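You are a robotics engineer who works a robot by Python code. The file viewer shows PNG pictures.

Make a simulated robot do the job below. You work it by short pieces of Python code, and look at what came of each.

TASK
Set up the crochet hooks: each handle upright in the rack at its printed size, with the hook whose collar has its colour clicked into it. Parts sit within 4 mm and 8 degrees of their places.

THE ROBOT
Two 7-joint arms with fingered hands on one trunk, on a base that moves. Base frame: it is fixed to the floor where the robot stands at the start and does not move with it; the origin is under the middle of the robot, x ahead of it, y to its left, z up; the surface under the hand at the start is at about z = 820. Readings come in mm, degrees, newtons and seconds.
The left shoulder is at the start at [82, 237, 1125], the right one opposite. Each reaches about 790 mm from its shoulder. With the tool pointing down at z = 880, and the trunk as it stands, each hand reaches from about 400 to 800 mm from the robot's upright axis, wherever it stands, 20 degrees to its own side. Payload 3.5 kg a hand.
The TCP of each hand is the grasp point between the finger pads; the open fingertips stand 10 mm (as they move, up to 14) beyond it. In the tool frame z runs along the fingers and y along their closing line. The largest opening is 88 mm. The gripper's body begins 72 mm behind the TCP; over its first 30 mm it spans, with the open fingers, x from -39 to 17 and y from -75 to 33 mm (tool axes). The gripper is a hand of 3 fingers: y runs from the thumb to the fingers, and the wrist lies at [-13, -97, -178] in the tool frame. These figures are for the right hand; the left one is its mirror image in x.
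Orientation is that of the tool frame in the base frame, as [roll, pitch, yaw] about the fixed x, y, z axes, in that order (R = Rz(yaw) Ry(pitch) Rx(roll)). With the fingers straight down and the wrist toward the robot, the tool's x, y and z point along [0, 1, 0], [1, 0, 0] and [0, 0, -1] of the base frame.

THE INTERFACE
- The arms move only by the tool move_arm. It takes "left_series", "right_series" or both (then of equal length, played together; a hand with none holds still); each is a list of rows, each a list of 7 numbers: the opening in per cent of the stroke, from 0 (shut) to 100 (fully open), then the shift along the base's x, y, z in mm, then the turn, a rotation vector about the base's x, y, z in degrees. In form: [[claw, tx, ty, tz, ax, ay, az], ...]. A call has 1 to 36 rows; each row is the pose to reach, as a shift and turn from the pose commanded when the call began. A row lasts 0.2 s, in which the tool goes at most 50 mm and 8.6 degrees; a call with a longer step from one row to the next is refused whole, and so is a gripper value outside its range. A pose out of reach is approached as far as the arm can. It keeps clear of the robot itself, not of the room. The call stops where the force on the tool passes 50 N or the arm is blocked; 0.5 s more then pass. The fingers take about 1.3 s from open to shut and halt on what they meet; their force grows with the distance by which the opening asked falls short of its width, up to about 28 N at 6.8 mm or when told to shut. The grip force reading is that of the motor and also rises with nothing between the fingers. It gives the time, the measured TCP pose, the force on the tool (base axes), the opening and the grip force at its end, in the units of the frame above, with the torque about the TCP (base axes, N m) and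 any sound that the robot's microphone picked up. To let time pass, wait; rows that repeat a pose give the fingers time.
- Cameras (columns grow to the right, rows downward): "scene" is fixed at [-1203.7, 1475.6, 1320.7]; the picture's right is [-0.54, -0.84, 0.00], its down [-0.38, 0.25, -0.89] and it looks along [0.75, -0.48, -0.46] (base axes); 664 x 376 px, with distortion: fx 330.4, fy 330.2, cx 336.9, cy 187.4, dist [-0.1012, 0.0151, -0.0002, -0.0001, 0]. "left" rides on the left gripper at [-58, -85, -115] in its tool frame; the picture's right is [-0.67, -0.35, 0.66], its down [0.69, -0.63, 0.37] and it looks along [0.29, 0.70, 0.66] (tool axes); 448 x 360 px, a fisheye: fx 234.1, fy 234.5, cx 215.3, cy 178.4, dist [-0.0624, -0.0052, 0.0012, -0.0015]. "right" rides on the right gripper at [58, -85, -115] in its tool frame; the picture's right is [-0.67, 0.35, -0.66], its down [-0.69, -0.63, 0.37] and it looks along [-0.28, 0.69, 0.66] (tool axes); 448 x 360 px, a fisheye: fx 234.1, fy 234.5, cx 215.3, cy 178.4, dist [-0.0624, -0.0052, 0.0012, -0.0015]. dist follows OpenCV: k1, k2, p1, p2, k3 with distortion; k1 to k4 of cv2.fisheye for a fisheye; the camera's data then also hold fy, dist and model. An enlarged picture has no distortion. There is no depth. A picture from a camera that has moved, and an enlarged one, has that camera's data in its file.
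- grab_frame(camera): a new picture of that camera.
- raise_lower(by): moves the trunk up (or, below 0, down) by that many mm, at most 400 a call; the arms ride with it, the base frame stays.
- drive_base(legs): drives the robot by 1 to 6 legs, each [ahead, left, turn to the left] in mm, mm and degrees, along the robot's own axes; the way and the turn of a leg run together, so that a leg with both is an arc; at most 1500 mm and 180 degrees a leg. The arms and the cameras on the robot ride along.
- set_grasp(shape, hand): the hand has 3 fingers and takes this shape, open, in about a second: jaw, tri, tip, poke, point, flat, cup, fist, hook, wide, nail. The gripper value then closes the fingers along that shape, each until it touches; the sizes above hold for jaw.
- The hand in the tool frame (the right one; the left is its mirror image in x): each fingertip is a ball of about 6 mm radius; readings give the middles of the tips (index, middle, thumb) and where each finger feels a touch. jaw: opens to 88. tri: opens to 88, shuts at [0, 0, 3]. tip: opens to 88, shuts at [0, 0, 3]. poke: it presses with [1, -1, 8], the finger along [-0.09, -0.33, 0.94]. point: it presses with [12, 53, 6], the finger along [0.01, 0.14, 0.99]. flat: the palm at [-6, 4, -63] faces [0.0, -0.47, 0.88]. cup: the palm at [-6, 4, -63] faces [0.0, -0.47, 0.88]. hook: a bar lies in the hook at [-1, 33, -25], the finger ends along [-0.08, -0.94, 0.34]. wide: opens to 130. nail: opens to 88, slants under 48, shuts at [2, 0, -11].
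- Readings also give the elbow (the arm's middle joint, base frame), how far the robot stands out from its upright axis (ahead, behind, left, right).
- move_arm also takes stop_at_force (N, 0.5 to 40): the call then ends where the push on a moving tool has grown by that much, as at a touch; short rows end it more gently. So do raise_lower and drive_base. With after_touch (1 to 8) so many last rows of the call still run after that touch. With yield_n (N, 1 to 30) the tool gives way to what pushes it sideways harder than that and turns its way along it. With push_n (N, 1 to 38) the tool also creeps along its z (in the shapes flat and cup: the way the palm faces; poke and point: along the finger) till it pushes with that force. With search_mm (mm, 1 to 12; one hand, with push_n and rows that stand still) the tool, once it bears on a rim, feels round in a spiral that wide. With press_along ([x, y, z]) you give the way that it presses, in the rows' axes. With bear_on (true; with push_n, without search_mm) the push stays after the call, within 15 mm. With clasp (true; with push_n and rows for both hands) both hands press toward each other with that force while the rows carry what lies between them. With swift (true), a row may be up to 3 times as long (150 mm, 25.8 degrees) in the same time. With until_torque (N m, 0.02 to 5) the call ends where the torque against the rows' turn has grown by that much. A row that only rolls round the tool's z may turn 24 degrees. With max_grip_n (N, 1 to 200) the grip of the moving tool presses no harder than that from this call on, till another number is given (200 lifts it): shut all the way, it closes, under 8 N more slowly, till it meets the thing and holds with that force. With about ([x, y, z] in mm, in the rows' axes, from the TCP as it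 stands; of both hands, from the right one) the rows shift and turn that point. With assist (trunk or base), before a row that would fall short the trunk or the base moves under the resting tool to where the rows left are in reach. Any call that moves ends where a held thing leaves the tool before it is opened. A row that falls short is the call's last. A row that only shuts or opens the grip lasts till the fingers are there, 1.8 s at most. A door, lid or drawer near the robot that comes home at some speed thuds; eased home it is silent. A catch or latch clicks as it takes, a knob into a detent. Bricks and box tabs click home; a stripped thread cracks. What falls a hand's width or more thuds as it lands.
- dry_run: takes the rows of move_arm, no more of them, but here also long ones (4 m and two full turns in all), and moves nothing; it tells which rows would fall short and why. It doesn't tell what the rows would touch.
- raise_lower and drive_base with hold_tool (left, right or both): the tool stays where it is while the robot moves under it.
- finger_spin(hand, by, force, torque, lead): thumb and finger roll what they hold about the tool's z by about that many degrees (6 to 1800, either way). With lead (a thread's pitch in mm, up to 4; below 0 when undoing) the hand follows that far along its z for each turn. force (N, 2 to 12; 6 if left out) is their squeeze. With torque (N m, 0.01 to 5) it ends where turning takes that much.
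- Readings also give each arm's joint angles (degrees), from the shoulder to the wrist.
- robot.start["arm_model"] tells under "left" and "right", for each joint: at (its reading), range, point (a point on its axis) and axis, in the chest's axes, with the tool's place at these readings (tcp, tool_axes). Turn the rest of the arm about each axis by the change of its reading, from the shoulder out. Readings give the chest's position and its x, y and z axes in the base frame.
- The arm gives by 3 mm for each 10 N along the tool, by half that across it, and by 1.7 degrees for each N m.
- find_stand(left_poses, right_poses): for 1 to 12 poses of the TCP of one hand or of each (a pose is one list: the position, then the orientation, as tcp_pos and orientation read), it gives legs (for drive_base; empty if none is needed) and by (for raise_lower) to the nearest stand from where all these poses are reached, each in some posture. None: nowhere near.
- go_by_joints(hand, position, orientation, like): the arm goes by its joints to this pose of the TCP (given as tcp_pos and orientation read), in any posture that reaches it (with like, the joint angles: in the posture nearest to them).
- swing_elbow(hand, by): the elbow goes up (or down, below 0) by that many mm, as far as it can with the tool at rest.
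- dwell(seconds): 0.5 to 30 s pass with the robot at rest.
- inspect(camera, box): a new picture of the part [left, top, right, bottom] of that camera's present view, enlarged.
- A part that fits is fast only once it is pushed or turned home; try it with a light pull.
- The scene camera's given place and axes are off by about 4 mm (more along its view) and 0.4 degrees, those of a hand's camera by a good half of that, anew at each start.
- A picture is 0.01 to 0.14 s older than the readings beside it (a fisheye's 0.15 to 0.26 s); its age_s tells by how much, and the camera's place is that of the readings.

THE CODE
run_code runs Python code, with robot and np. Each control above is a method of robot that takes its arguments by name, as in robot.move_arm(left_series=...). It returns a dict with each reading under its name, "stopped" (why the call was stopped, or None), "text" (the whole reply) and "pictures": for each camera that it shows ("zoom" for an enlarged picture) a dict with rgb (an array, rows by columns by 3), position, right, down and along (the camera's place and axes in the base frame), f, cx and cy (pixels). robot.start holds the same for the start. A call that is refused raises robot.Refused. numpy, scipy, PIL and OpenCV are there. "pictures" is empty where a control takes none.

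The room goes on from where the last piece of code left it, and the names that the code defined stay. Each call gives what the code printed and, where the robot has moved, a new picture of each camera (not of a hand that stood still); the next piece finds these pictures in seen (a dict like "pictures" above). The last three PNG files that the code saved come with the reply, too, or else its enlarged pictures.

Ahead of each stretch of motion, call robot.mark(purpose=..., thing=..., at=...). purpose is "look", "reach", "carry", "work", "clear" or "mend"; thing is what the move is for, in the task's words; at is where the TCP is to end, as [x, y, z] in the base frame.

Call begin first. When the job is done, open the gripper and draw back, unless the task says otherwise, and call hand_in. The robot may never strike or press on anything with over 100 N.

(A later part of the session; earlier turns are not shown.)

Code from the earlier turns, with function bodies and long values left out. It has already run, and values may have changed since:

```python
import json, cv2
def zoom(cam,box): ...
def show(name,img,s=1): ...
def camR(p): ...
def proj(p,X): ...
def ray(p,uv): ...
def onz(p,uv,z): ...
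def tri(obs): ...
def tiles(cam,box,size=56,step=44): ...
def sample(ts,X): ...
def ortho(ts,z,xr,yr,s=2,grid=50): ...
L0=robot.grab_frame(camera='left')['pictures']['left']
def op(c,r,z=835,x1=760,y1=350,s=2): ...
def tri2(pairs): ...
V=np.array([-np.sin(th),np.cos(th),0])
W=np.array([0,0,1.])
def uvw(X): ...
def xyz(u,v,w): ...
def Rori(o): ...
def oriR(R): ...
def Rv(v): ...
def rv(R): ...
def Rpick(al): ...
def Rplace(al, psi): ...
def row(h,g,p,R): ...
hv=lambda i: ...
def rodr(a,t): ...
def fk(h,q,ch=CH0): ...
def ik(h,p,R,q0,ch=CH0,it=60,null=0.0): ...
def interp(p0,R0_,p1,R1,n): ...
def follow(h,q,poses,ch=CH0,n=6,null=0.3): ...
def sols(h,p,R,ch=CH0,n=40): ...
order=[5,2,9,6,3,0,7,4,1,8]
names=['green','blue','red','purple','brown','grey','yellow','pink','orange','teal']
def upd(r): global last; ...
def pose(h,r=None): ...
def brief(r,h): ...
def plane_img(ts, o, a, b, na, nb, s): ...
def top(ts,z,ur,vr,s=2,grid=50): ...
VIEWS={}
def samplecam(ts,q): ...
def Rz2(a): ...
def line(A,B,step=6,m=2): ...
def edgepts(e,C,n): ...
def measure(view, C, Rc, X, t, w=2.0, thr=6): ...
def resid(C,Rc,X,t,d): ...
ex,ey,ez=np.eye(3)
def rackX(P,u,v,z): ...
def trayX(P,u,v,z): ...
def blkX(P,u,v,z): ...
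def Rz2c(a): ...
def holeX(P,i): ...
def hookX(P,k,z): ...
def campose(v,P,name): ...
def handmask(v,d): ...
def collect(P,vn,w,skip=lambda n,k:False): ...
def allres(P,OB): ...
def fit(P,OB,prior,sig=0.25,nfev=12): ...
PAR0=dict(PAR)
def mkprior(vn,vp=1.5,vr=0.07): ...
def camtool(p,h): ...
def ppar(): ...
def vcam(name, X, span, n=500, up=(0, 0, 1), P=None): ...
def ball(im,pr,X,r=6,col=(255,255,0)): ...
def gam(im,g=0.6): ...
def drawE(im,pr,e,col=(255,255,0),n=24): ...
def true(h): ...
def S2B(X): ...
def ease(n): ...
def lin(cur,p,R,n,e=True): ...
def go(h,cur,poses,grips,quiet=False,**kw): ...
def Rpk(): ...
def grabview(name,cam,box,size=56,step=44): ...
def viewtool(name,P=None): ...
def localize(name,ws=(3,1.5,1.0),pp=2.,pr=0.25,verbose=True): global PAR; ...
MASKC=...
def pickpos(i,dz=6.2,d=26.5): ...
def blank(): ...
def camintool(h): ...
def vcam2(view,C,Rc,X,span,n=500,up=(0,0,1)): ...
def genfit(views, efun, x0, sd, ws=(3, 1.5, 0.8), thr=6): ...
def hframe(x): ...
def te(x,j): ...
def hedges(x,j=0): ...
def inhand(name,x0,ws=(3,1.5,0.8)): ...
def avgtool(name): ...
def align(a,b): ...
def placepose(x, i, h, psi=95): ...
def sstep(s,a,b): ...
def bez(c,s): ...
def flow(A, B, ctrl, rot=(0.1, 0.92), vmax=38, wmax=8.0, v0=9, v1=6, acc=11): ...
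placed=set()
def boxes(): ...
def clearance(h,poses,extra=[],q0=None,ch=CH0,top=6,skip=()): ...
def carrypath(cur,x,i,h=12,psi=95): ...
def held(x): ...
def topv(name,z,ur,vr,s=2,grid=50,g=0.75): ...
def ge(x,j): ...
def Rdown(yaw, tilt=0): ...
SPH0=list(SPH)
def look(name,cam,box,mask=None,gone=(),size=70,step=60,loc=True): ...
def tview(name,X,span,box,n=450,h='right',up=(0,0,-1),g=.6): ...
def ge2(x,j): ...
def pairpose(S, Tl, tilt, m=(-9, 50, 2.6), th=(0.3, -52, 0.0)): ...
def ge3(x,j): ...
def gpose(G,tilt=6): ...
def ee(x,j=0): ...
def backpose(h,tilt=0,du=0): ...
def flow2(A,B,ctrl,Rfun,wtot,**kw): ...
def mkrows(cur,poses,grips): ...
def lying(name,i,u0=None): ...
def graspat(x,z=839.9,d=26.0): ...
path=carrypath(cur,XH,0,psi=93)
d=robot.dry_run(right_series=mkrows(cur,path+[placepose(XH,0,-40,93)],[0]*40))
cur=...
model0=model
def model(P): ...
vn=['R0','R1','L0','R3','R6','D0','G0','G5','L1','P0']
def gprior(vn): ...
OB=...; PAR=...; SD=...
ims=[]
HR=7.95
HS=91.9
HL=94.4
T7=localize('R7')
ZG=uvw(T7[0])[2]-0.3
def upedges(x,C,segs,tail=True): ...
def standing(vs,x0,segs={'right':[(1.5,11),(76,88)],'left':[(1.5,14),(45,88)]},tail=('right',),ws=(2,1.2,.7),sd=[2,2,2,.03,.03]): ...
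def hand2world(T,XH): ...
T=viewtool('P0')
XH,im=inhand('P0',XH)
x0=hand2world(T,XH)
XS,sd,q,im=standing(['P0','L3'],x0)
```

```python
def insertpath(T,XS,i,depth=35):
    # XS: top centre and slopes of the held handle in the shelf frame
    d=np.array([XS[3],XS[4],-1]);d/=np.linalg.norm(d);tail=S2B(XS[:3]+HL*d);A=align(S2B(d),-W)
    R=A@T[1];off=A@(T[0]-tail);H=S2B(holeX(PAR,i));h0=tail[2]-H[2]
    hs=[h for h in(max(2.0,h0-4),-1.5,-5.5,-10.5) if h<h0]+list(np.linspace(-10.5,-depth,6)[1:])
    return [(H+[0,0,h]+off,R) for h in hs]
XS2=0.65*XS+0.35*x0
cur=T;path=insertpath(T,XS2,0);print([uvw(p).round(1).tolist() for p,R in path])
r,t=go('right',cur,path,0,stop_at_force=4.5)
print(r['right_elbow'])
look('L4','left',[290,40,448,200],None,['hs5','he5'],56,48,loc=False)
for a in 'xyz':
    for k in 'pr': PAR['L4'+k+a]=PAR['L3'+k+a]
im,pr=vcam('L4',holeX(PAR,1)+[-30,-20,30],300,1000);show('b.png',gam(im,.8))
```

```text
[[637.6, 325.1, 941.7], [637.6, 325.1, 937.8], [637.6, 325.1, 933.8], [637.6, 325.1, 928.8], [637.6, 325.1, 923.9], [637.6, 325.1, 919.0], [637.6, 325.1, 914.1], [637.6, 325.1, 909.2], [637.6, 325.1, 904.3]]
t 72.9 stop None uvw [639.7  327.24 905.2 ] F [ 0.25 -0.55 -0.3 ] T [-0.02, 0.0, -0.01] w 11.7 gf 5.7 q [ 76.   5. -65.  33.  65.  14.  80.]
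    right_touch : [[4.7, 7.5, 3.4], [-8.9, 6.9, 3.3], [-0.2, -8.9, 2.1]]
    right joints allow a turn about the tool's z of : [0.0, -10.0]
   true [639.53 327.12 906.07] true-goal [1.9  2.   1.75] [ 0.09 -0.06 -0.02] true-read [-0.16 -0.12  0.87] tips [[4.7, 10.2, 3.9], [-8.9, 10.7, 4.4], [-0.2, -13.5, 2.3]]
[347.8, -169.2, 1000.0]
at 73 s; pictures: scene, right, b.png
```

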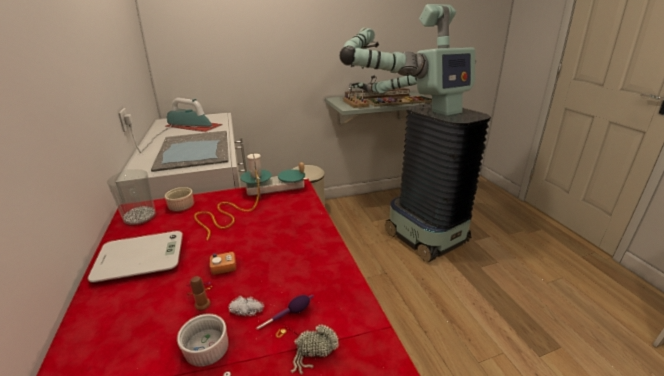

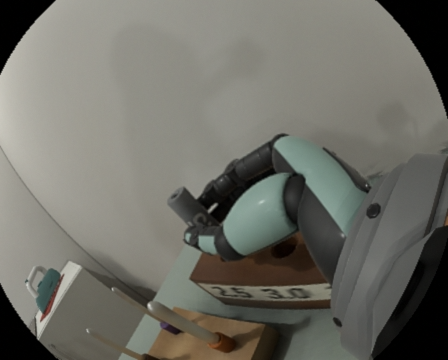

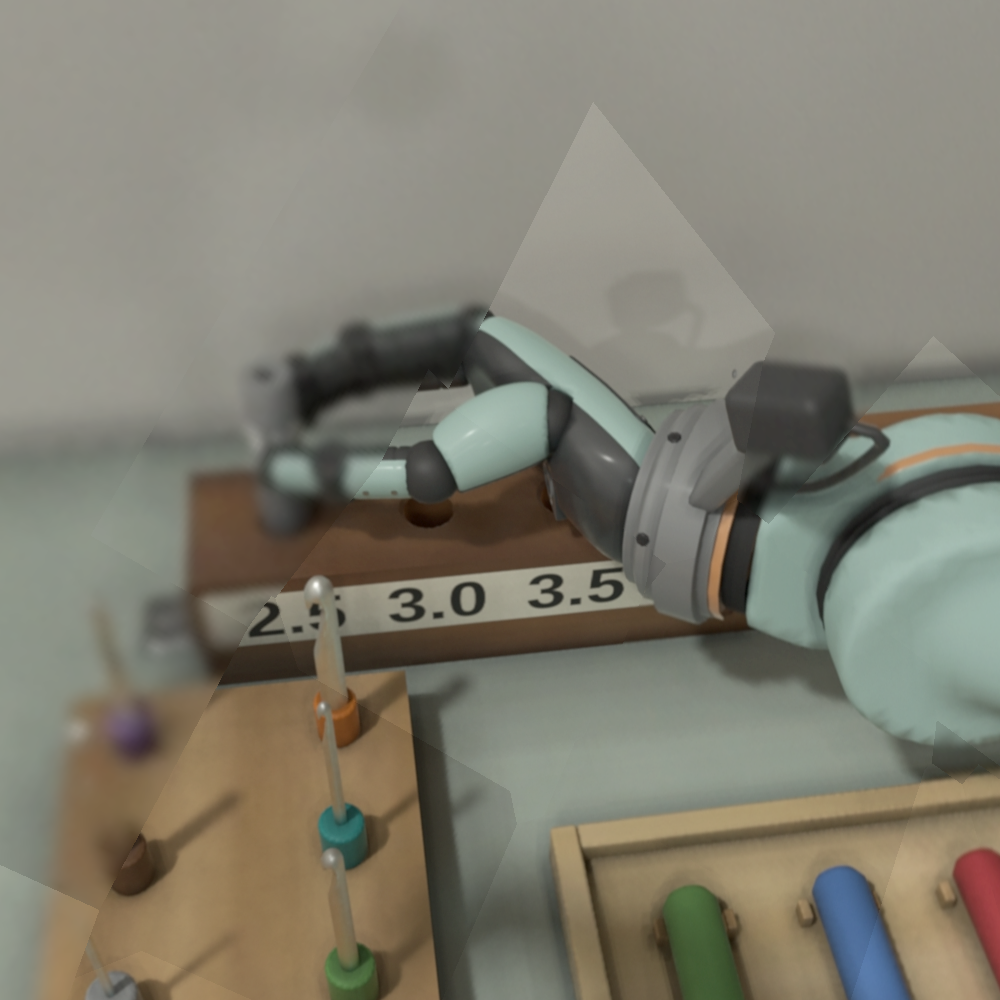

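```python
def nomlying(i):
    A=trayX(PAR,PAR['hu0'],PAR['hv%d'%i],0);return np.array([A[0],A[1],np.tan(np.radians(PAR['tyaw']))])
def returnpath(cur,i,h=19):
    B=graspat(nomlying(i),ZG+h);return flow(cur,B,[cur[0]-60*cur[1][:,2]+[0,0,25],(cur[0]+B[0])/2+[0,0,70]-30*V,B[0]+[0,0,60]],rot=(0.1,0.88))
def fetch(cur,slot,i):
    path=returnpath(cur,i);clearance('right',path,top=5)
    d=robot.dry_run(right_series=mkrows(cur,path+[graspat(nomlying(i),ZG)],[32]*40));print(d['text'].split('\n')[0])
    if not d['text'].startswith('every'): return None
    robot.mark(purpose='clear',thing='%s %s handle'%(names[order[slot]],lab[slot]),at=list(map(float,path[2][0])))
    r,t=go('right',cur,[cur],32,quiet=True)
    robot.mark(purpose='reach',thing='%s %s handle'%(names[i],lab[order.index(i)]),at=list(map(float,graspat(nomlying(i),ZG)[0])))
    r,t=go('right',cur,path,32);return path[-1]
lab=['2.5','3.0','3.5','4.0','4.5','5.0','5.5','6.0','7.0','8.0']
MASK3=[[175,240],[200,190],[245,148],[280,128],[330,150],[448,140],[448,360],[330,360],[300,235],[240,268],[215,282],[180,262]]
def gonelist(): return [p+str(order[s]) for s in placed for p in('hs','he')]+['hole%d'%s for s in placed]
def atpick(name,i):
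    r=upd(robot.dwell(seconds=0.5))
    T=look(name,'right',[40,40,320,360],MASK3,gonelist());print('true-goal',uvw(T[0]-cur[0]),uvw(rv(T[1]@cur[1].T)),r['right_fingertips'])
    x=lying(name,i);im,pr=vcam(name,[x[0]+30,x[1],838],120,600);im=gam(im)
    for a in r['right_fingertips']: ball(im,pr,uvw(T[0]+T[1]@np.array(a)))
    drawE(im,pr,('c',np.array([x[0],x[1],PAR['hz']]),ey,ez,HR,0,360));return T,x,im
def lookleft(name,X,span,n=600):
    # few tiles of the resting left camera round a point
    uv=proj(L0,S2B(X));b=[int(uv[0]-45),int(uv[1]-45),int(uv[0]+45),int(uv[1]+45)]
    look(name,'left',[max(0,b[0]),max(0,b[1]),min(448,b[2]),min(360,b[3])],None,gonelist(),56,40,loc=False)
    localize(name,verbose=False,pp=1.0,pr=0.1)
    im,pr=vcam(name,X,span,n);return gam(im,.75),pr
cur=path[-1];placed.add(0)
cur=fetch(cur,0,2)
T,xl,im=atpick('K1',2)
im2,pr=lookleft('L5',holeX(PAR,0)+[0,0,25],120)
x,sd,q,im3=standing(['L5'],[*holeX(PAR,0)[:2],921,0,0],segs={'left':[(2,45)]},tail=(),ws=(6,3,1.2),sd=[.3,.3,8,.005,.005]);print(x,q)
show('a.png',np.hstack([im,im3]))
```

```text
20 rows; margin 29 err 0.0; [('s0', 'handle0', -3, 0), ('s1', 'handle0', -2, 0), ('s2', 'handle0', -1, 0), ('s0', 'tray', 2, 19), ('s2', 'tray', 2, 19)]
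every row is in reach
t 78.9 stop None uvw [437.29 136.43 860.1 ] F [ 0.53  0.35 -0.5 ] T [0.0, 0.03, -0.03] w 26.8 gf 0.0 q [ 75.  41. -68. 107.  85. -63.  21.]
    right joints allow a turn about the tool's z of : [100.0, -250.0]
   true [438.32 138.41 860.93] true-goal [-0.14  1.87  2.61] [-0.19 -0.16  0.08] true-read [1.03 1.98 0.83] tips [[5.1, 20.0, 3.0], [-8.7, 19.5, 4.2], [-1.1, -20.7, 3.2]]
K1 329 0.07 dp [ 0.35 -0.13 -0.03] dr [-0.    0.   -0.06] sd [0.09 0.1  0.17] tcp [438.33 137.44 860.68]
true-goal [-0.13  0.9   2.36] [-0.19 -0.07  0.04] [[5.1, 20.0, 3.0], [-8.7, 19.5, 4.2], [-1.1, -20.7, 3.2]]
lying red [412.19, 136.216, 0.006] shift [-0.27 -0.12 -0.  ] (60, 0.124)
[636.71 329.12 923.19  -0.     0.  ] (38, 0.326)
at 79 s; pictures: scene, right, a.png
```

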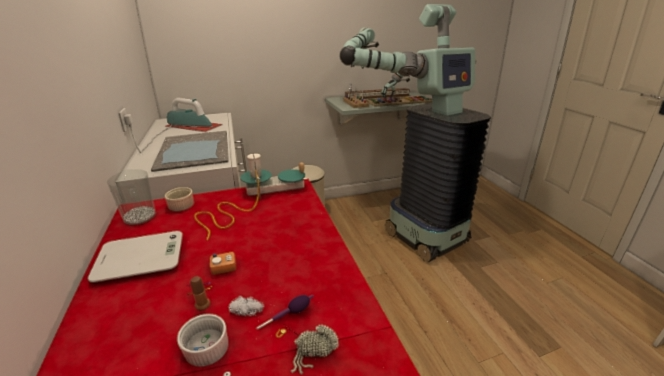

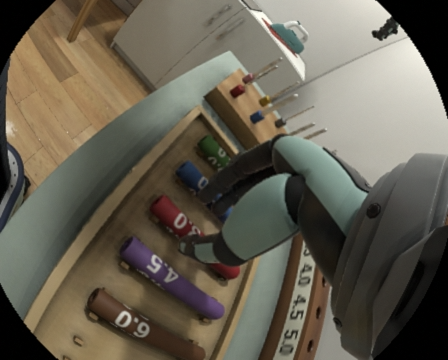

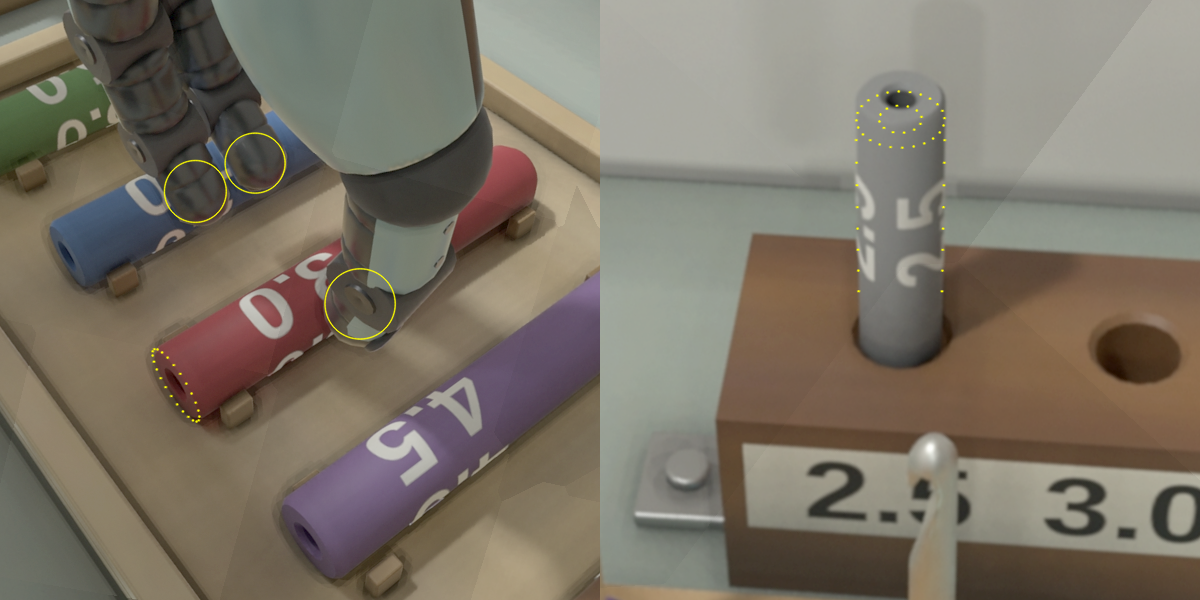

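```python
x,sd,q,im3=standing(['L5'],[*holeX(PAR,0)[:2],928.3,0,0],segs={'left':[(2,45)]},tail=(),ws=(2,1.2),sd=[.3,.3,8,.005,.005]);print(x,q,'depth',PAR['rz']-x[2]+HL)
def grip(T,xl,name):
    global cur,XH
    B=graspat(xl,ZG-0.2)
    r,t=go('right',T,lin(T,*B,4)+[B],[32]*4+[0],max_grip_n=6);cur=B
    r=upd(robot.dwell(seconds=0.5));print(r['t'],r.get('right_touch'),r['right_fingertips'],r['right_mean force'],r['right_grasp_force'])
    grabview(name,'right',[140,160,270,300],70,60)
    XH,im=inhand(name,[25.6,-0.5,2.6,0,0.065,3.8],ws=(2,1.2,.7));o,d,a,b=hframe(XH);zc=(o+d*((-2-o[0])/d[0]))[2]
    ok=r['right_grasp_force']>4 and all(a is not None for a in r.get('right_touch',[None])) and zc<5.6
    print('GRIP OK' if ok else 'GRIP DOUBTFUL',zc);return ok,im
ok,im=grip(T,xl,'H1');show('a.png',np.hstack([cv2.resize(im,(600,600)),im3]))
```

```text
[636.77 329.04 927.97  -0.    -0.  ] (51, 0.198) depth 35.80171616381975
t 81.1 stop None uvw [438.42 135.69 839.  ] F [0.03 1.46 2.2 ] T [0.03, 0.01, 0.04] w 11.9 gf 0.0 q [ 72.  41. -68. 106.  82. -60.  19.]
    right_touch : [[7.3, 12.3, 8.7], [-8.8, 7.8, 4.4], [1.0, -11.4, 4.3]]
    right joints allow a turn about the tool's z of : [100.0, -250.0]
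   true [439.56 136.71 838.89] true-goal [ 1.37  0.33 -0.22] [0.5  0.33 0.11] true-read [ 1.15  1.02 -0.11] tips [[4.8, 13.5, 3.9], [-8.7, 11.4, 3.9], [0.5, -14.1, 2.7]]
81.6 [[6.0, 8.6, 5.3], [-10.0, 7.8, 3.9], [-0.1, -8.3, 2.5]] [[4.5, 11.6, 3.7], [-9.3, 11.7, 3.7], [0.6, -13.2, 1.1]] [0.22, 1.3, 2.02] 6.2
inhand [25.794, -0.377, 2.663, -0.003, 0.057, 3.783] [0.1  0.29 0.39 0.   0.   0.07] (84, 0.091) tail [-68.45  -0.62   8.02] at x=-2 [-2.   -0.45  4.24]
GRIP OK 4.24254714356995
at 82 s; pictures: scene, right, a.png
```

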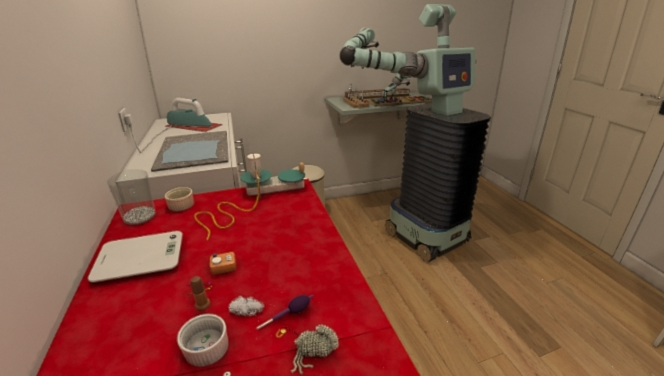

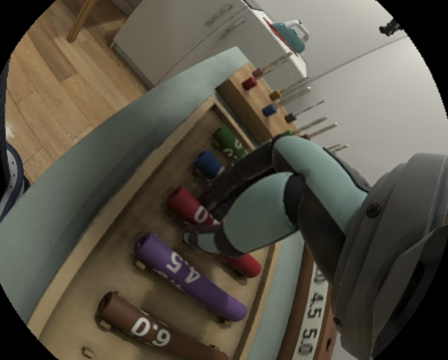

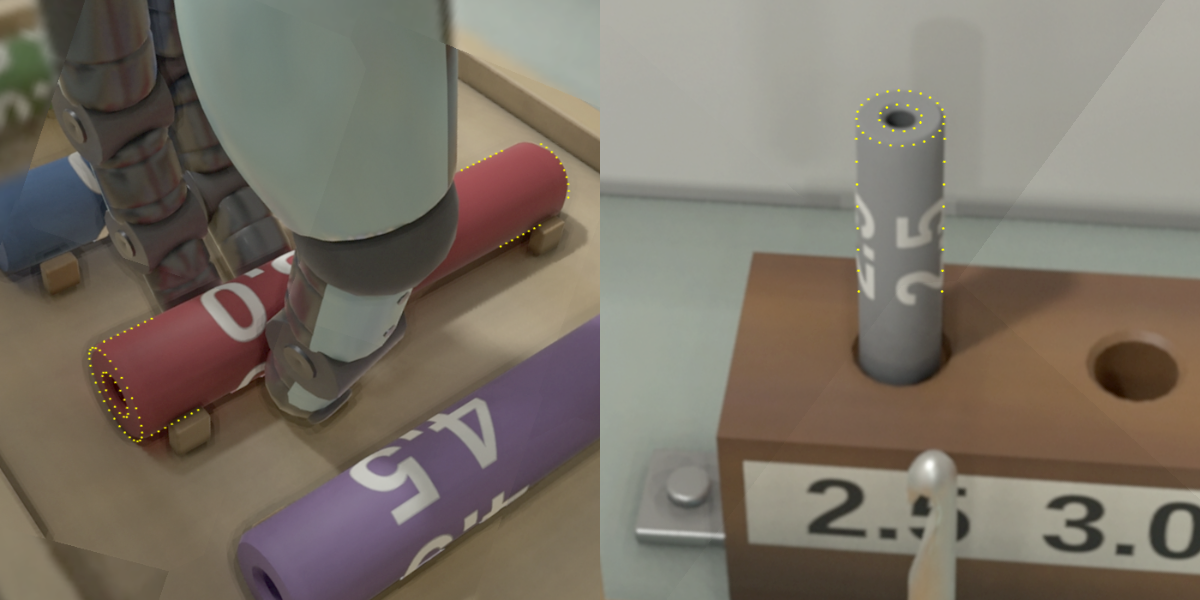

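```python
def carry(slot,psi=93,h=13):
    global cur,XH
    path=carrypath(cur,XH,slot,h,psi);clearance('right',path[2:],held(XH),top=5)
    d=robot.dry_run(right_series=mkrows(cur,path+[placepose(XH,slot,-38,psi)],[0]*40));print(d['text'].split('\n')[0])
    if not d['text'].startswith('every'): return False
    robot.mark(purpose='carry',thing='%s %s handle'%(names[order[slot]],lab[slot]),at=list(map(float,placepose(XH,slot,-36,psi)[0])))
    r,t=go('right',cur,path,0);cur=path[-1]
    if r['stopped']: return False
    r=upd(robot.dwell(seconds=0.5));print(r.get('right_touch'),r['right_mean force'],uvw(r['right_elbow']));return True
def atplace(slot):
    global XH
    n='P%d'%slot;g=gonelist()+['hs%d'%order[slot],'he%d'%order[slot]]
    T=look(n,'right',[130,150,340,360],MASKC,g);print('true-goal',uvw(T[0]-cur[0]),uvw(rv(T[1]@cur[1].T)))
    XH,im=inhand(n,XH,ws=(2.5,1.2,.7));x0=hand2world(T,XH);H=holeX(PAR,slot);print('right only',x0.round(3).tolist(),'tail',x0[:2]+HL*x0[3:]-H[:2])
    lookleft('LP%d'%slot,H+[0,0,45],120)
    XS,sd,q,im=standing([n,'LP%d'%slot],x0);print('both',XS.round(3).tolist(),q,'tail',XS[:2]+HL*XS[3:]-H[:2],XS[2]-HL-PAR['rz'])
    E=model(PAR);ims=[]
    for m in(n,'LP%d'%slot):
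        im2,pr=vcam(m,H+[0,0,6],50,300);im2=gam(im2)
        for k in('holeo%d'%slot,): drawE(im2,pr,E[k][0],n=E[k][1])
        ims.append(im2)
    show('a.png',np.hstack([im,np.vstack(ims)]));return T,0.6*XS+0.4*x0
if carry(1): T,XS=atplace(1)
```

```text
17 rows; margin 29 err 0.0; [('x0', 'rack', 12, 16), ('x0', 'tray', 26, 0), ('x0', 'handle0', 30, 16), ('s2', 'tray', 31, 0), ('s4', 'wall', 31, 16)]
every row is in reach
t 86.5 stop None uvw [637.98 278.61 952.1 ] F [ 0.03 -0.1  -1.1 ] T [0.0, 0.02, 0.01] w 11.7 gf 5.7 q [ 59.   7. -28.  60.  52. -13.  72.]
    right_touch : [[4.8, 8.1, 3.3], [-10.0, 6.7, 3.8], [0.1, -8.3, 3.4]]
    right joints allow a turn about the tool's z of : [90.0, -40.0]
   true [638.64 277.32 952.93] true-goal [ 1.11 -1.51  1.75] [-0.15 -0.17 -0.34] true-read [ 0.66 -1.29  0.83] tips [[5.2, 10.8, 3.1], [-10.6, 11.2, 3.9], [0.6, -13.2, 1.1]]
[[5.6, 7.9, 3.5], [-9.3, 7.5, 4.1], [-0.6, -7.4, 2.6]] [0.59, 0.05, -0.61] [ 358.97 -125.    935.2 ]
P1 171 0.054 dp [-0.81 -1.8  -1.57] dr [0.07 0.11 0.25] sd [0.32 0.24 0.32] tcp [637.35 276.62 950.97]
true-goal [-0.17 -2.21 -0.21] [-0.19 -0.08 -0.07]
inhand [25.363, 1.09, 0.756, -0.039, 0.097, 3.792] [0.09 0.25 0.33 0.   0.   0.07] (85, 0.078) tail [-68.52  -2.54   9.91] at x=-2 [-2.    0.03  3.42]
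right only [638.232, 278.951, 976.242, -0.037, 0.035] tail [-2.09 -0.66]
both [637.843, 278.2, 976.401, -0.039, 0.062] (138, 0.096) tail [-2.66  1.16] 12.62522668717395
at 87 s; pictures: scene, right, a.png
```

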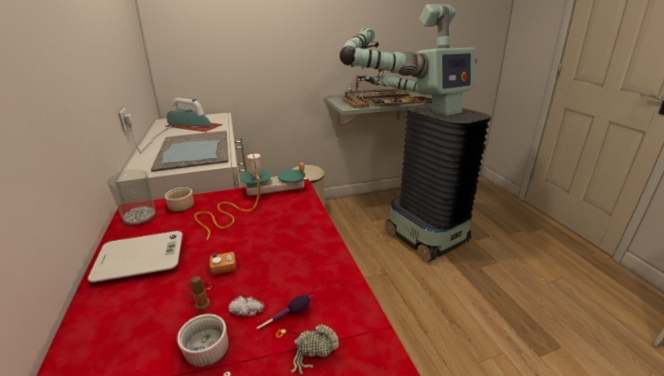

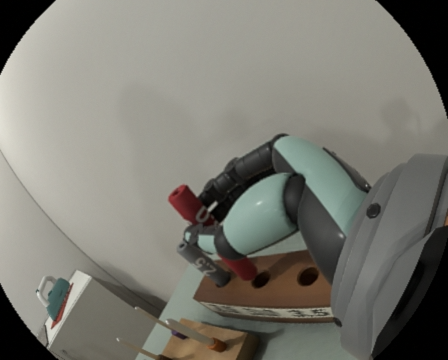

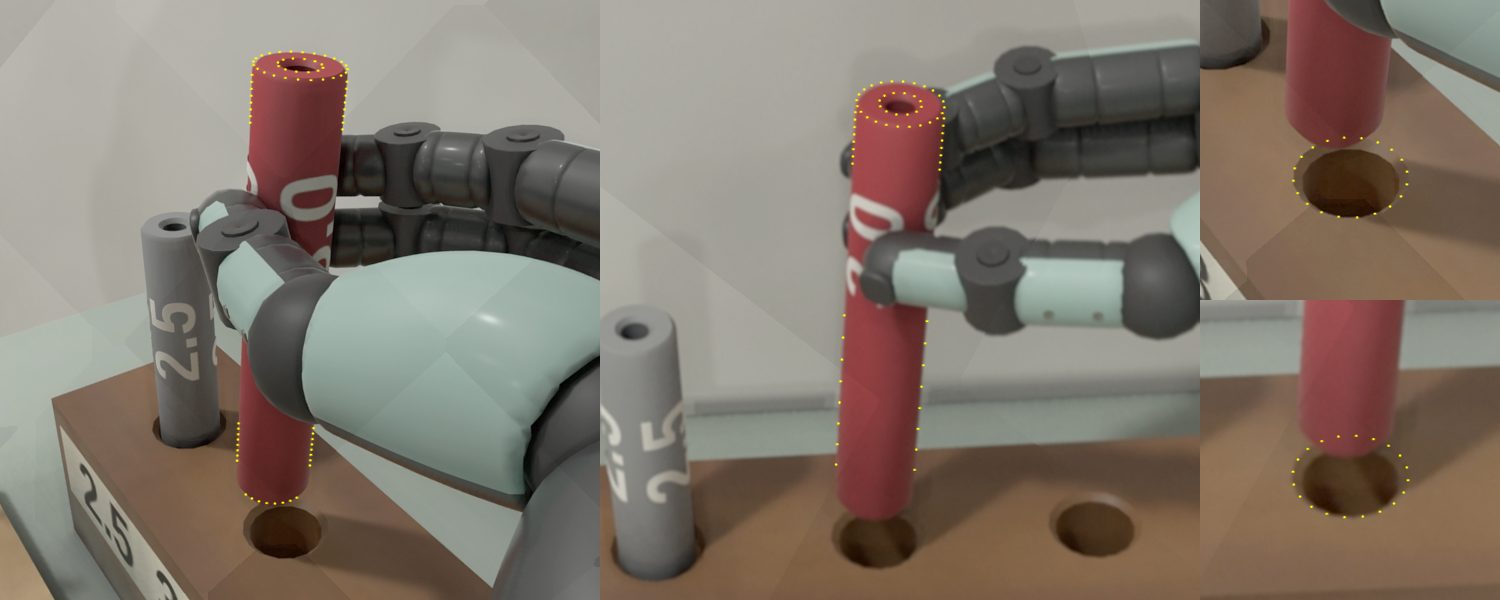

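```python
def insertpath(T,XS,i,depth=36.0):
    d=np.array([XS[3],XS[4],-1]);d/=np.linalg.norm(d);tail=S2B(XS[:3]+HL*d);A=align(S2B(d),-W)
    R=A@T[1];off=A@(T[0]-tail);H=S2B(holeX(PAR,i));h0=tail[2]-H[2]
    hs=[h for h in(max(3.0,h0-5),2.5,-1.5,-5.5,-10.5) if h<h0]+list(np.linspace(-10.5,-depth,6)[1:])
    return [(H+[0,0,h]+off,R) for h in hs]
def insert(T,XS,slot):
    global cur
    path=insertpath(T,XS,slot);r,t=go('right',T,path,0,stop_at_force=4.5)
    print('elbow',uvw(r['right_elbow']))
    cur=path[-1] if r['stopped'] is None else ((t[0]+pose('right')[0])/2,t[1])
    return r['stopped'] is None or uvw(cur[0])[2]-uvw(path[-1][0])[2]<4
print(insert(T,XS,1))
```

```text
t 89.4 stop None uvw [638.28 279.83 903.  ] F [0.21 0.37 0.7 ] T [0.0, -0.02, -0.03] w 11.7 gf 6.3 q [ 62.  10. -42.  52.  57.   0.  69.]
    right_touch : [[5.2, 7.2, 2.8], [-9.3, 7.4, 3.2], [-0.2, -8.0, 3.2]]
    right joints allow a turn about the tool's z of : [80.0, -30.0]
   true [638.94 281.13 903.07] true-goal [1.77 1.38 0.54] [ 0.18  0.06 -0.05] true-read [0.66 1.3  0.07] tips [[5.2, 10.8, 3.1], [-10.6, 11.2, 3.9], [0.6, -13.2, 1.1]]
elbow [ 367.38 -128.69  945.5 ]
True
at 89 s; pictures: scene, right
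```

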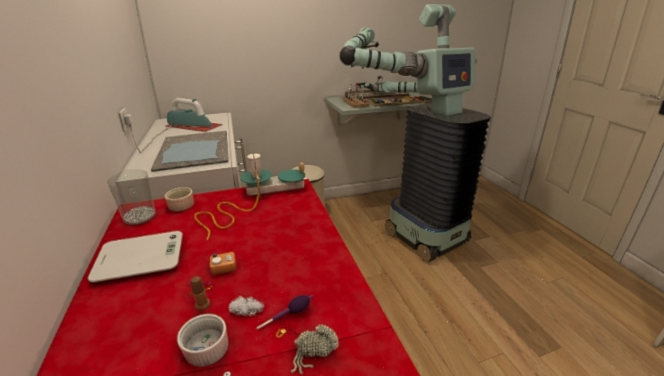

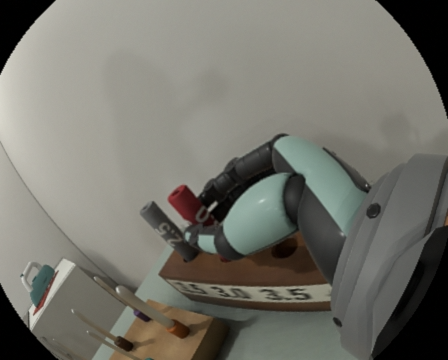

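```python
OPEN={i:32 for i in range(10)};OPEN[0]=OPEN[9]=26;VOFF={i:0 for i in range(10)};VOFF[9]=0.8;VOFF[0]=-0.8
def fetch(cur,slot,i):
    path=returnpath(cur,i);clearance('right',path[1:-1],top=4)
    d=robot.dry_run(right_series=mkrows(cur,path+[graspat(nomlying(i),ZG)],[32]*40));print(d['text'].split('\n')[0])
    if not d['text'].startswith('every'): return None
    robot.mark(purpose='clear',thing='%s %s handle'%(names[order[slot]],lab[slot]),at=list(map(float,path[2][0])))
    r,t=go('right',cur,[cur],32,quiet=True)
    robot.mark(purpose='reach',thing='%s %s handle'%(names[i],lab[order.index(i)]),at=list(map(float,graspat(nomlying(i),ZG)[0])))
    r,t=go('right',cur,path,[32]*5+[OPEN[i]]*35);print('elbow',uvw(r['right_elbow']));return path[-1]
def grip(T,xl,name,i):
    global cur,XH
    B=graspat(xl+[0,VOFF[i],0],ZG-0.2)
    r,t=go('right',T,lin(T,*B,4)+[B],[OPEN[i]]*4+[0],max_grip_n=6);cur=B
    r=upd(robot.dwell(seconds=0.5));print(r['t'],r.get('right_touch'),r['right_fingertips'],r['right_mean force'],r['right_grasp_force'])
    grabview(name,'right',[140,160,270,300],70,60)
    XH,im=inhand(name,[25.6,-0.5-VOFF[i],2.6,0,0.065,3.8],ws=(2,1.2,.7));o,d,a,b=hframe(XH);zc=(o+d*((-2-o[0])/d[0]))[2]
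    ok=r['right_grasp_force']>4 and all(a is not None for a in r.get('right_touch',[None])) and zc<5.6
    print('GRIP OK' if ok else 'GRIP DOUBTFUL',zc);return ok,im
def seated(slot):
    im2,pr=lookleft('LS%d'%slot,holeX(PAR,slot)+[0,0,25],120)
    x,sd,q,im3=standing(['LS%d'%slot],[*holeX(PAR,slot)[:2],928,0,0],segs={'left':[(2,45)]},tail=(),ws=(3,1.2),sd=[.3,.3,8,.005,.005]);print('seated',slot,x,q);return im3
placed.add(1)
c=fetch(cur,1,9)
if c is not None:
    cur=c;T,xl,im=atpick('K2',9);show('a.png',np.hstack([im,seated(1)]))
```

```text
18 rows; margin 14 err 0.1; [('s0', 'tray', 9, 17), ('s2', 'tray', 9, 17), ('s1', 'tray', 9, 17), ('s0', 'handle1', 10, 0)]
every row is in reach
t 95.9 stop None uvw [ 440.82 -155.63  857.8 ] F [-0.14 -0.24  0.3 ] T [-0.02, 0.02, 0.02] w 23.3 gf 0.0 q [ 118.   90. -141.  125.  -48.   20.  102.]
    right joints allow a turn about the tool's z of : [0.0, -240.0]
   true [ 440.79 -155.2   859.15] true-goal [0.02 1.15 0.83] [ 0.2   0.42 -0.08] true-read [-0.03  0.43  1.35] tips [[4.8, 16.9, 3.6], [-9.6, 18.0, 3.3], [0.2, -18.4, 2.1]]
elbow [ 322.44 -422.4  1236.2 ]
K2 523 0.108 dp [1.44 1.55 0.18] dr [ 0.   -0.07 -0.01] sd [0.08 0.09 0.13] tcp [ 441.83 -153.6   858.82]
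true-goal [1.06 2.75 0.5 ] [ 0.27  0.29 -0.07] [[4.8, 16.9, 3.6], [-9.6, 18.0, 3.3], [0.2, -18.4, 2.1]]
lying teal [414.543, -156.686, 0.009] shift [-0.23 -0.13  0.  ] (60, 0.137)
seated 1 [636.94 283.34 926.99  -0.     0.  ] (49, 0.152)
at 96 s; pictures: scene, right, a.png
```

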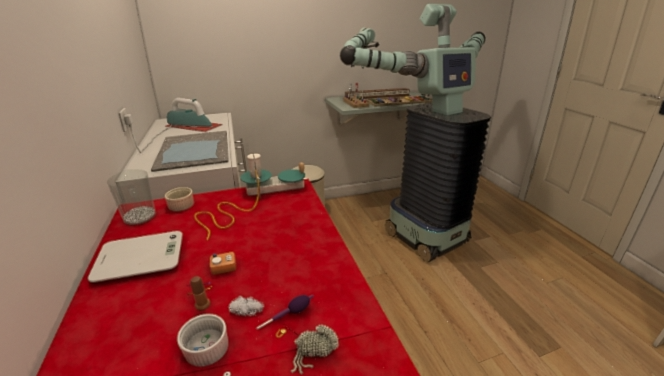

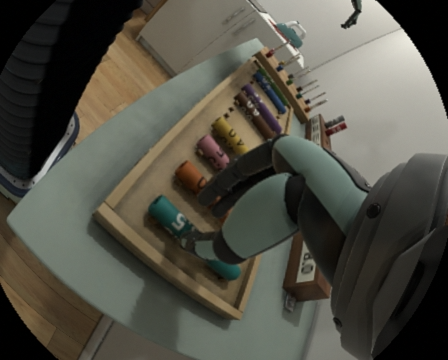

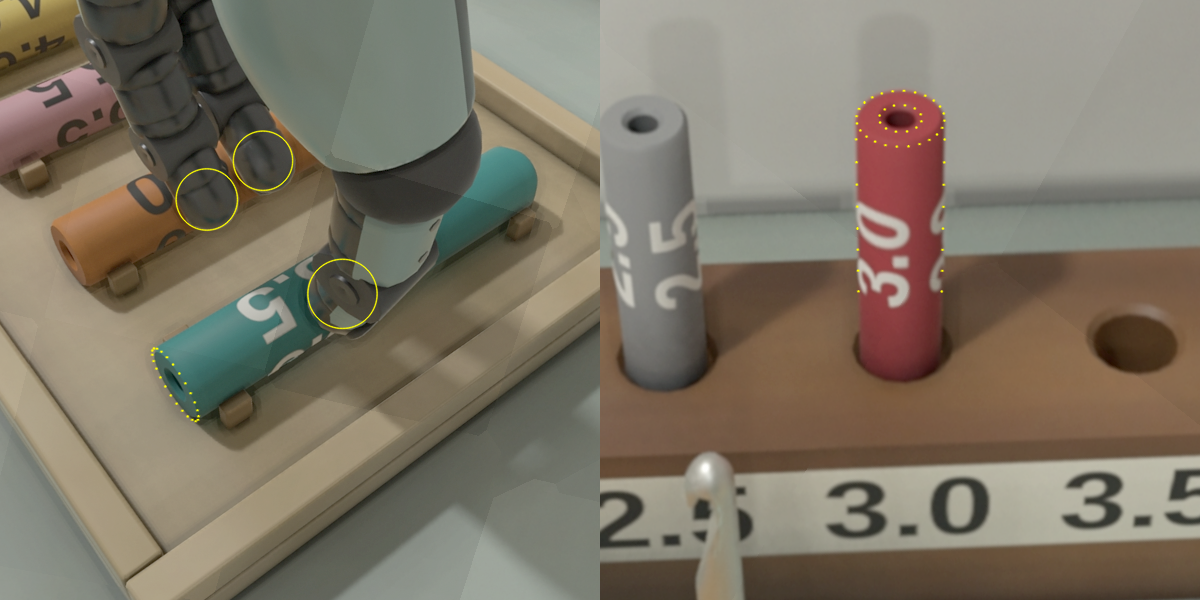

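```python
ok,im=grip(T,xl,'H2',9);show('b.png',im)
if ok and carry(2): T,XS=atplace(2)
```

```text
t 98.7 stop None uvw [ 440.45 -157.38  838.2 ] F [-0.39  0.31 -0.9 ] T [0.05, 0.0, 0.01] w 14.1 gf 6.2 q [ 109.   91. -134.  124.  -53.   19.  105.]
    right_touch : [[5.5, 7.3, 3.4], [-9.9, 8.0, 2.5], [-0.2, -8.0, 1.8]]
    right joints allow a turn about the tool's z of : [10.0, -240.0]
   true [ 440.42 -157.94  838.45] true-goal [-0.12 -2.3  -0.66] [ 0.04 -0.06 -0.19] true-read [-0.04 -0.56  0.25] tips [[4.8, 12.5, 2.7], [-9.3, 11.6, 2.9], [-0.3, -12.5, 2.2]]
99.2 [[4.7, 8.1, 2.9], [-8.8, 8.2, 3.0], [0.4, -7.7, 2.3]] [[5.6, 10.7, 2.8], [-9.3, 11.6, 2.9], [-0.5, -13.3, 2.4]] [-0.11, 0.1, -0.21] 6.3
inhand [25.778, -0.101, 2.486, 0.007, 0.059, 3.798] [0.1  0.29 0.38 0.   0.   0.06] (84, 0.085) tail [-68.46   0.55   8.  ] at x=-2 [-2.    0.09  4.11]
GRIP OK 4.112126750322155
17 rows; margin 22 err 0.0; [('x0', 'rack', 12, 16), ('x0', 'tray', 26, 0), ('x0', 'handle1', 30, 16), ('s2', 'tray', 31, 0), ('s4', 'wall', 31, 16)]
every row is in reach
t 104.1 stop None uvw [636.63 229.77 951.1 ] F [-0.36 -0.2   0.6 ] T [0.0, -0.02, 0.01] w 13.6 gf 5.9 q [ 60.  22. -44.  71.  18. -10. 124.]
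    right_touch : [[6.1, 7.7, 2.7], [-9.1, 7.1, 2.7], [1.6, -7.5, 2.4]]
    right joints allow a turn about the tool's z of : [100.0, -60.0]
   true [635.99 231.73 951.27] true-goal [-1.13 -1.34  0.09] [0.05 0.23 0.04] true-read [-0.64  1.96  0.17] tips [[5.6, 10.7, 2.8], [-9.3, 11.6, 2.9], [1.3, -13.8, 1.9]]
[[5.9, 8.2, 3.3], [-8.4, 7.0, 3.6], [0.8, -7.4, 2.2]] [-0.04, -0.03, -0.26] [ 388.56 -193.64  950.5 ]
P2 211 0.069 dp [ 0.14 -0.65 -0.9 ] dr [ 0.02 -0.    0.07] sd [0.28 0.18 0.31] tcp [636.54 230.23 950.43]
true-goal [-0.58 -2.84 -0.75] [0.09 0.2  0.13]
inhand [26.048, 0.767, 1.367, -0.0, 0.082, 3.8] [0.1  0.28 0.37 0.   0.   0.08] (79, 0.139) tail [-68.04   0.74   9.06] at x=-2 [-2.    0.76  3.66]
right only [637.419, 233.128, 976.353, -0.012, 0.024] tail [-0.69 -1.64]
both [636.861, 232.109, 976.455, -0.019, 0.06] (134, 0.108) tail [-1.96  0.69] 12.678456206589885
at 105 s; pictures: scene, right, b.png, a.png
```

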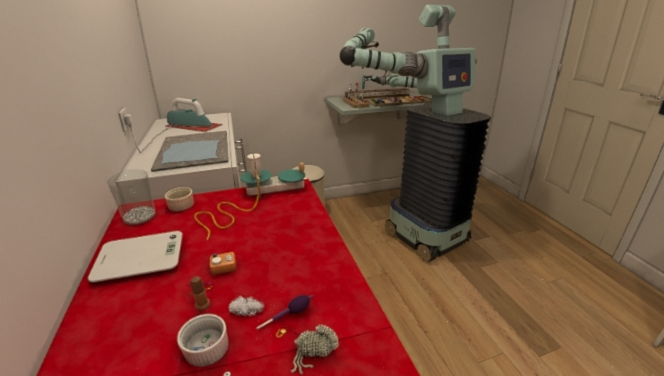

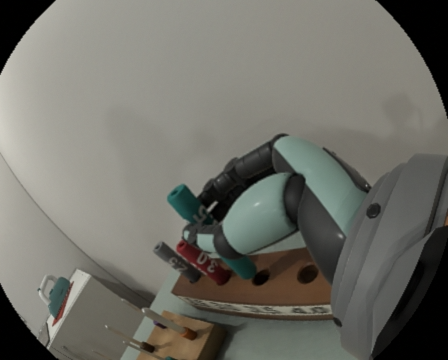

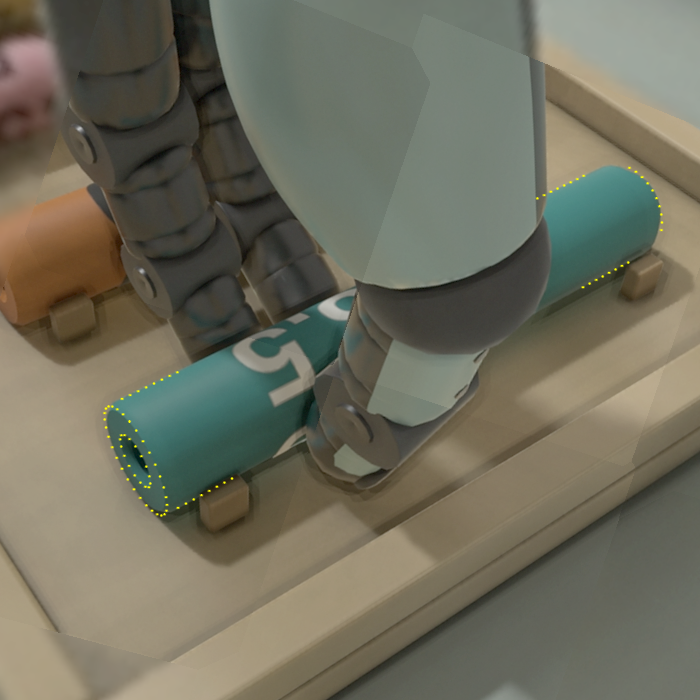

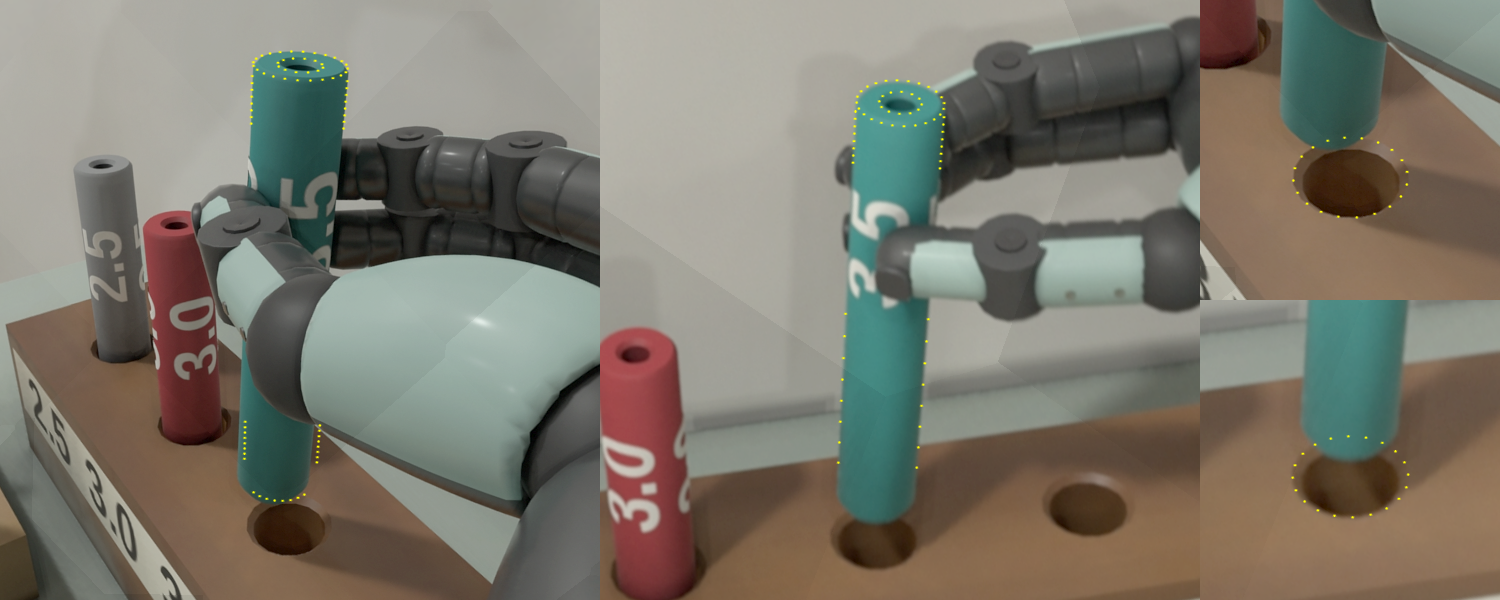

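```python
def placefit(slot):
    global XH
    n='P%d'%slot;T=viewtool(n);H=holeX(PAR,slot);best=None
    C,Rc=camintool('right')
    for sy in(-0.06,-0.035,-0.01,0.015):
        x0=np.array([25.5,0.3-sy*20,1.2,sy,0.09,3.8]);x,sd,q=genfit([(VIEWS[n],C,Rc)],hedges,x0,[2,2,2,.08,.08,.1],(3,1.5,.7))
        X,t=[np.vstack(a) for a in zip(*[edgepts(e,C,k) for e,k in hedges(x)])];d,ok,so=measure(VIEWS[n],C,Rc,X,t,0.7,15);sc=(ok&(np.abs(so)<.3)).sum()
        if best is None or sc>best[0]: best=(sc,x)
    XH=best[1];x0=hand2world(T,XH);print('score',best[0],XH.round(3).tolist(),'right only',x0.round(3).tolist(),'tail',x0[:2]+HL*x0[3:]-H[:2])
    XS,sd,q,im=standing([n,'LP%d'%slot],x0,ws=(3,1.5,.8));print('both',XS.round(3).tolist(),q,'tail',XS[:2]+HL*XS[3:]-H[:2],XS[2]-HL-PAR['rz'])
    E=model(PAR);ims=[]
    for m in(n,'LP%d'%slot):
        im2,pr=vcam(m,H+[0,0,6],50,300);im2=gam(im2);k='holeo%d'%slot;drawE(im2,pr,E[k][0],n=E[k][1]);ims.append(im2)
    show('a.png',np.hstack([im,np.vstack(ims)]));return T,0.6*XS+0.4*x0
def atplace(slot):
    n='P%d'%slot;g=gonelist()+['hs%d'%order[slot],'he%d'%order[slot]]
    T=look(n,'right',[130,150,340,360],MASKC,g);print('true-goal',uvw(T[0]-cur[0]),uvw(rv(T[1]@cur[1].T)))
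    lookleft('LP%d'%slot,holeX(PAR,slot)+[0,0,45],120);return placefit(slot)
T,XS=placefit(2)
```

```text
score 66 [25.947, 1.251, 1.586, -0.037, 0.107, 3.822] right only [637.889, 233.367, 976.235, -0.05, 0.047] tail [-3.82  0.78]
both [636.98, 232.066, 976.476, -0.038, 0.064] (137, 0.094) tail [-3.6   1.07] 12.700255261904204
at 105 s; pictures: a.png
```

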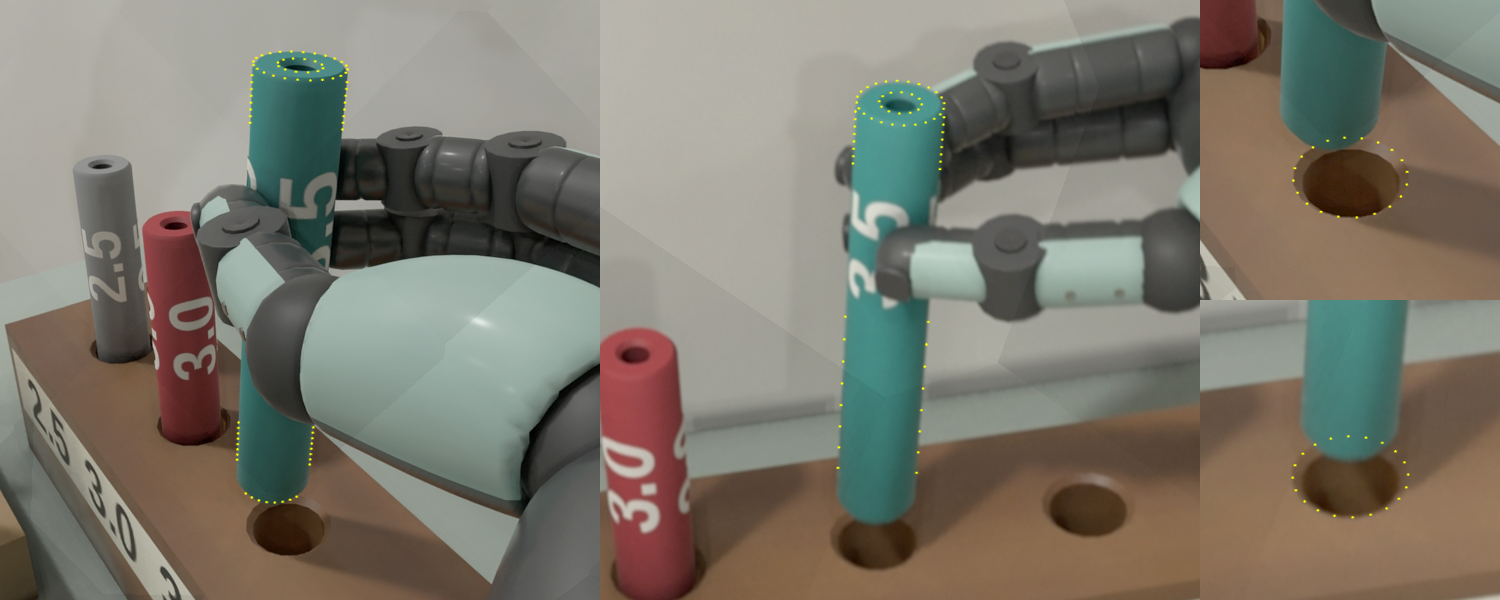

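```python
def step_insert_fetch(slot):
    global cur,T,xl
    if not insert(T,XS,slot): print('NOT SEATED');return False
    placed.add(slot);i=order[slot+1];c=fetch(cur,slot,i)
    if c is None: return False
    cur=c;T,xl,im=atpick('K%d'%(slot+1),i);show('a.png',np.hstack([im,seated(slot)]));return True
def step_grip_carry(slot,psi=93):
    global T,XS,XH
    ok,im=grip(T,xl,'H%d'%slot,order[slot]);show('b.png',cv2.resize(im,(500,500)))
    if not ok: return
    XH=np.array([XH[0],XH[1]+1.0,XH[2]-1.8,-0.03,0.105,3.8])
    if carry(slot,psi): T,XS=atplace(slot)
step_insert_fetch(2)
```

```text
t 107.1 stop None uvw [636.44 233.65 902.3 ] F [-0.2   0.77  0.  ] T [-0.02, 0.01, 0.02] w 12.7 gf 5.5 q [ 58.  19. -45.  64.  14.  -3. 118.]
    right_touch : [[6.3, 8.2, 2.8], [-9.6, 7.6, 3.5], [1.1, -8.0, 1.5]]
    right joints allow a turn about the tool's z of : [100.0, -40.0]
   true [638.32 234.67 902.23] true-goal [1.03 1.45 0.23] [ 0.05 -0.2  -0.1 ] true-read [ 1.88  1.02 -0.07] tips [[5.6, 10.7, 2.8], [-8.7, 11.4, 2.7], [1.3, -13.8, 1.9]]
elbow [ 378.33 -179.88  938.5 ]
17 rows; margin 6 err 0.0; [('s0', 'tray', 9, 16), ('s2', 'tray', 9, 16), ('s1', 'tray', 10, 16), ('s0', 'handle2', 10, 0)]
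every row is in reach
t 112.6 stop None uvw [439.6  -31.58 858.4 ] F [-0.7  -0.49  0.  ] T [0.03, 0.0, 0.01] w 28.1 gf 0.0 q [ 124.   62. -141.  124.  -25.   -1.  112.]
    right joints allow a turn about the tool's z of : [90.0, -270.0]
   true [440.23 -30.44 858.31] true-goal [ 0.45  0.48 -0.01] [ 0.22 -0.22  0.26] true-read [ 0.63  1.14 -0.09] tips [[6.3, 20.2, 2.7], [-8.6, 19.6, 2.8], [0.0, -21.2, 2.2]]
elbow [ 397.68 -302.49 1268.2 ]
K3 482 0.087 dp [0.41 1.84 0.6 ] dr [ 0.03 -0.02 -0.01] sd [0.07 0.07 0.11] tcp [439.97 -29.06 859.25]
true-goal [0.18 1.86 0.93] [ 0.25 -0.23  0.24] [[6.3, 20.2, 2.7], [-8.6, 19.6, 2.8], [0.0, -21.2, 2.2]]
lying yellow [413.549, -31.176, 0.005] shift [-0.24 -0.05 -0.  ] (60, 0.093)
seated 2 [637.14 237.54 927.71  -0.     0.  ] (49, 0.152)
at 113 s; pictures: scene, right, a.png
```

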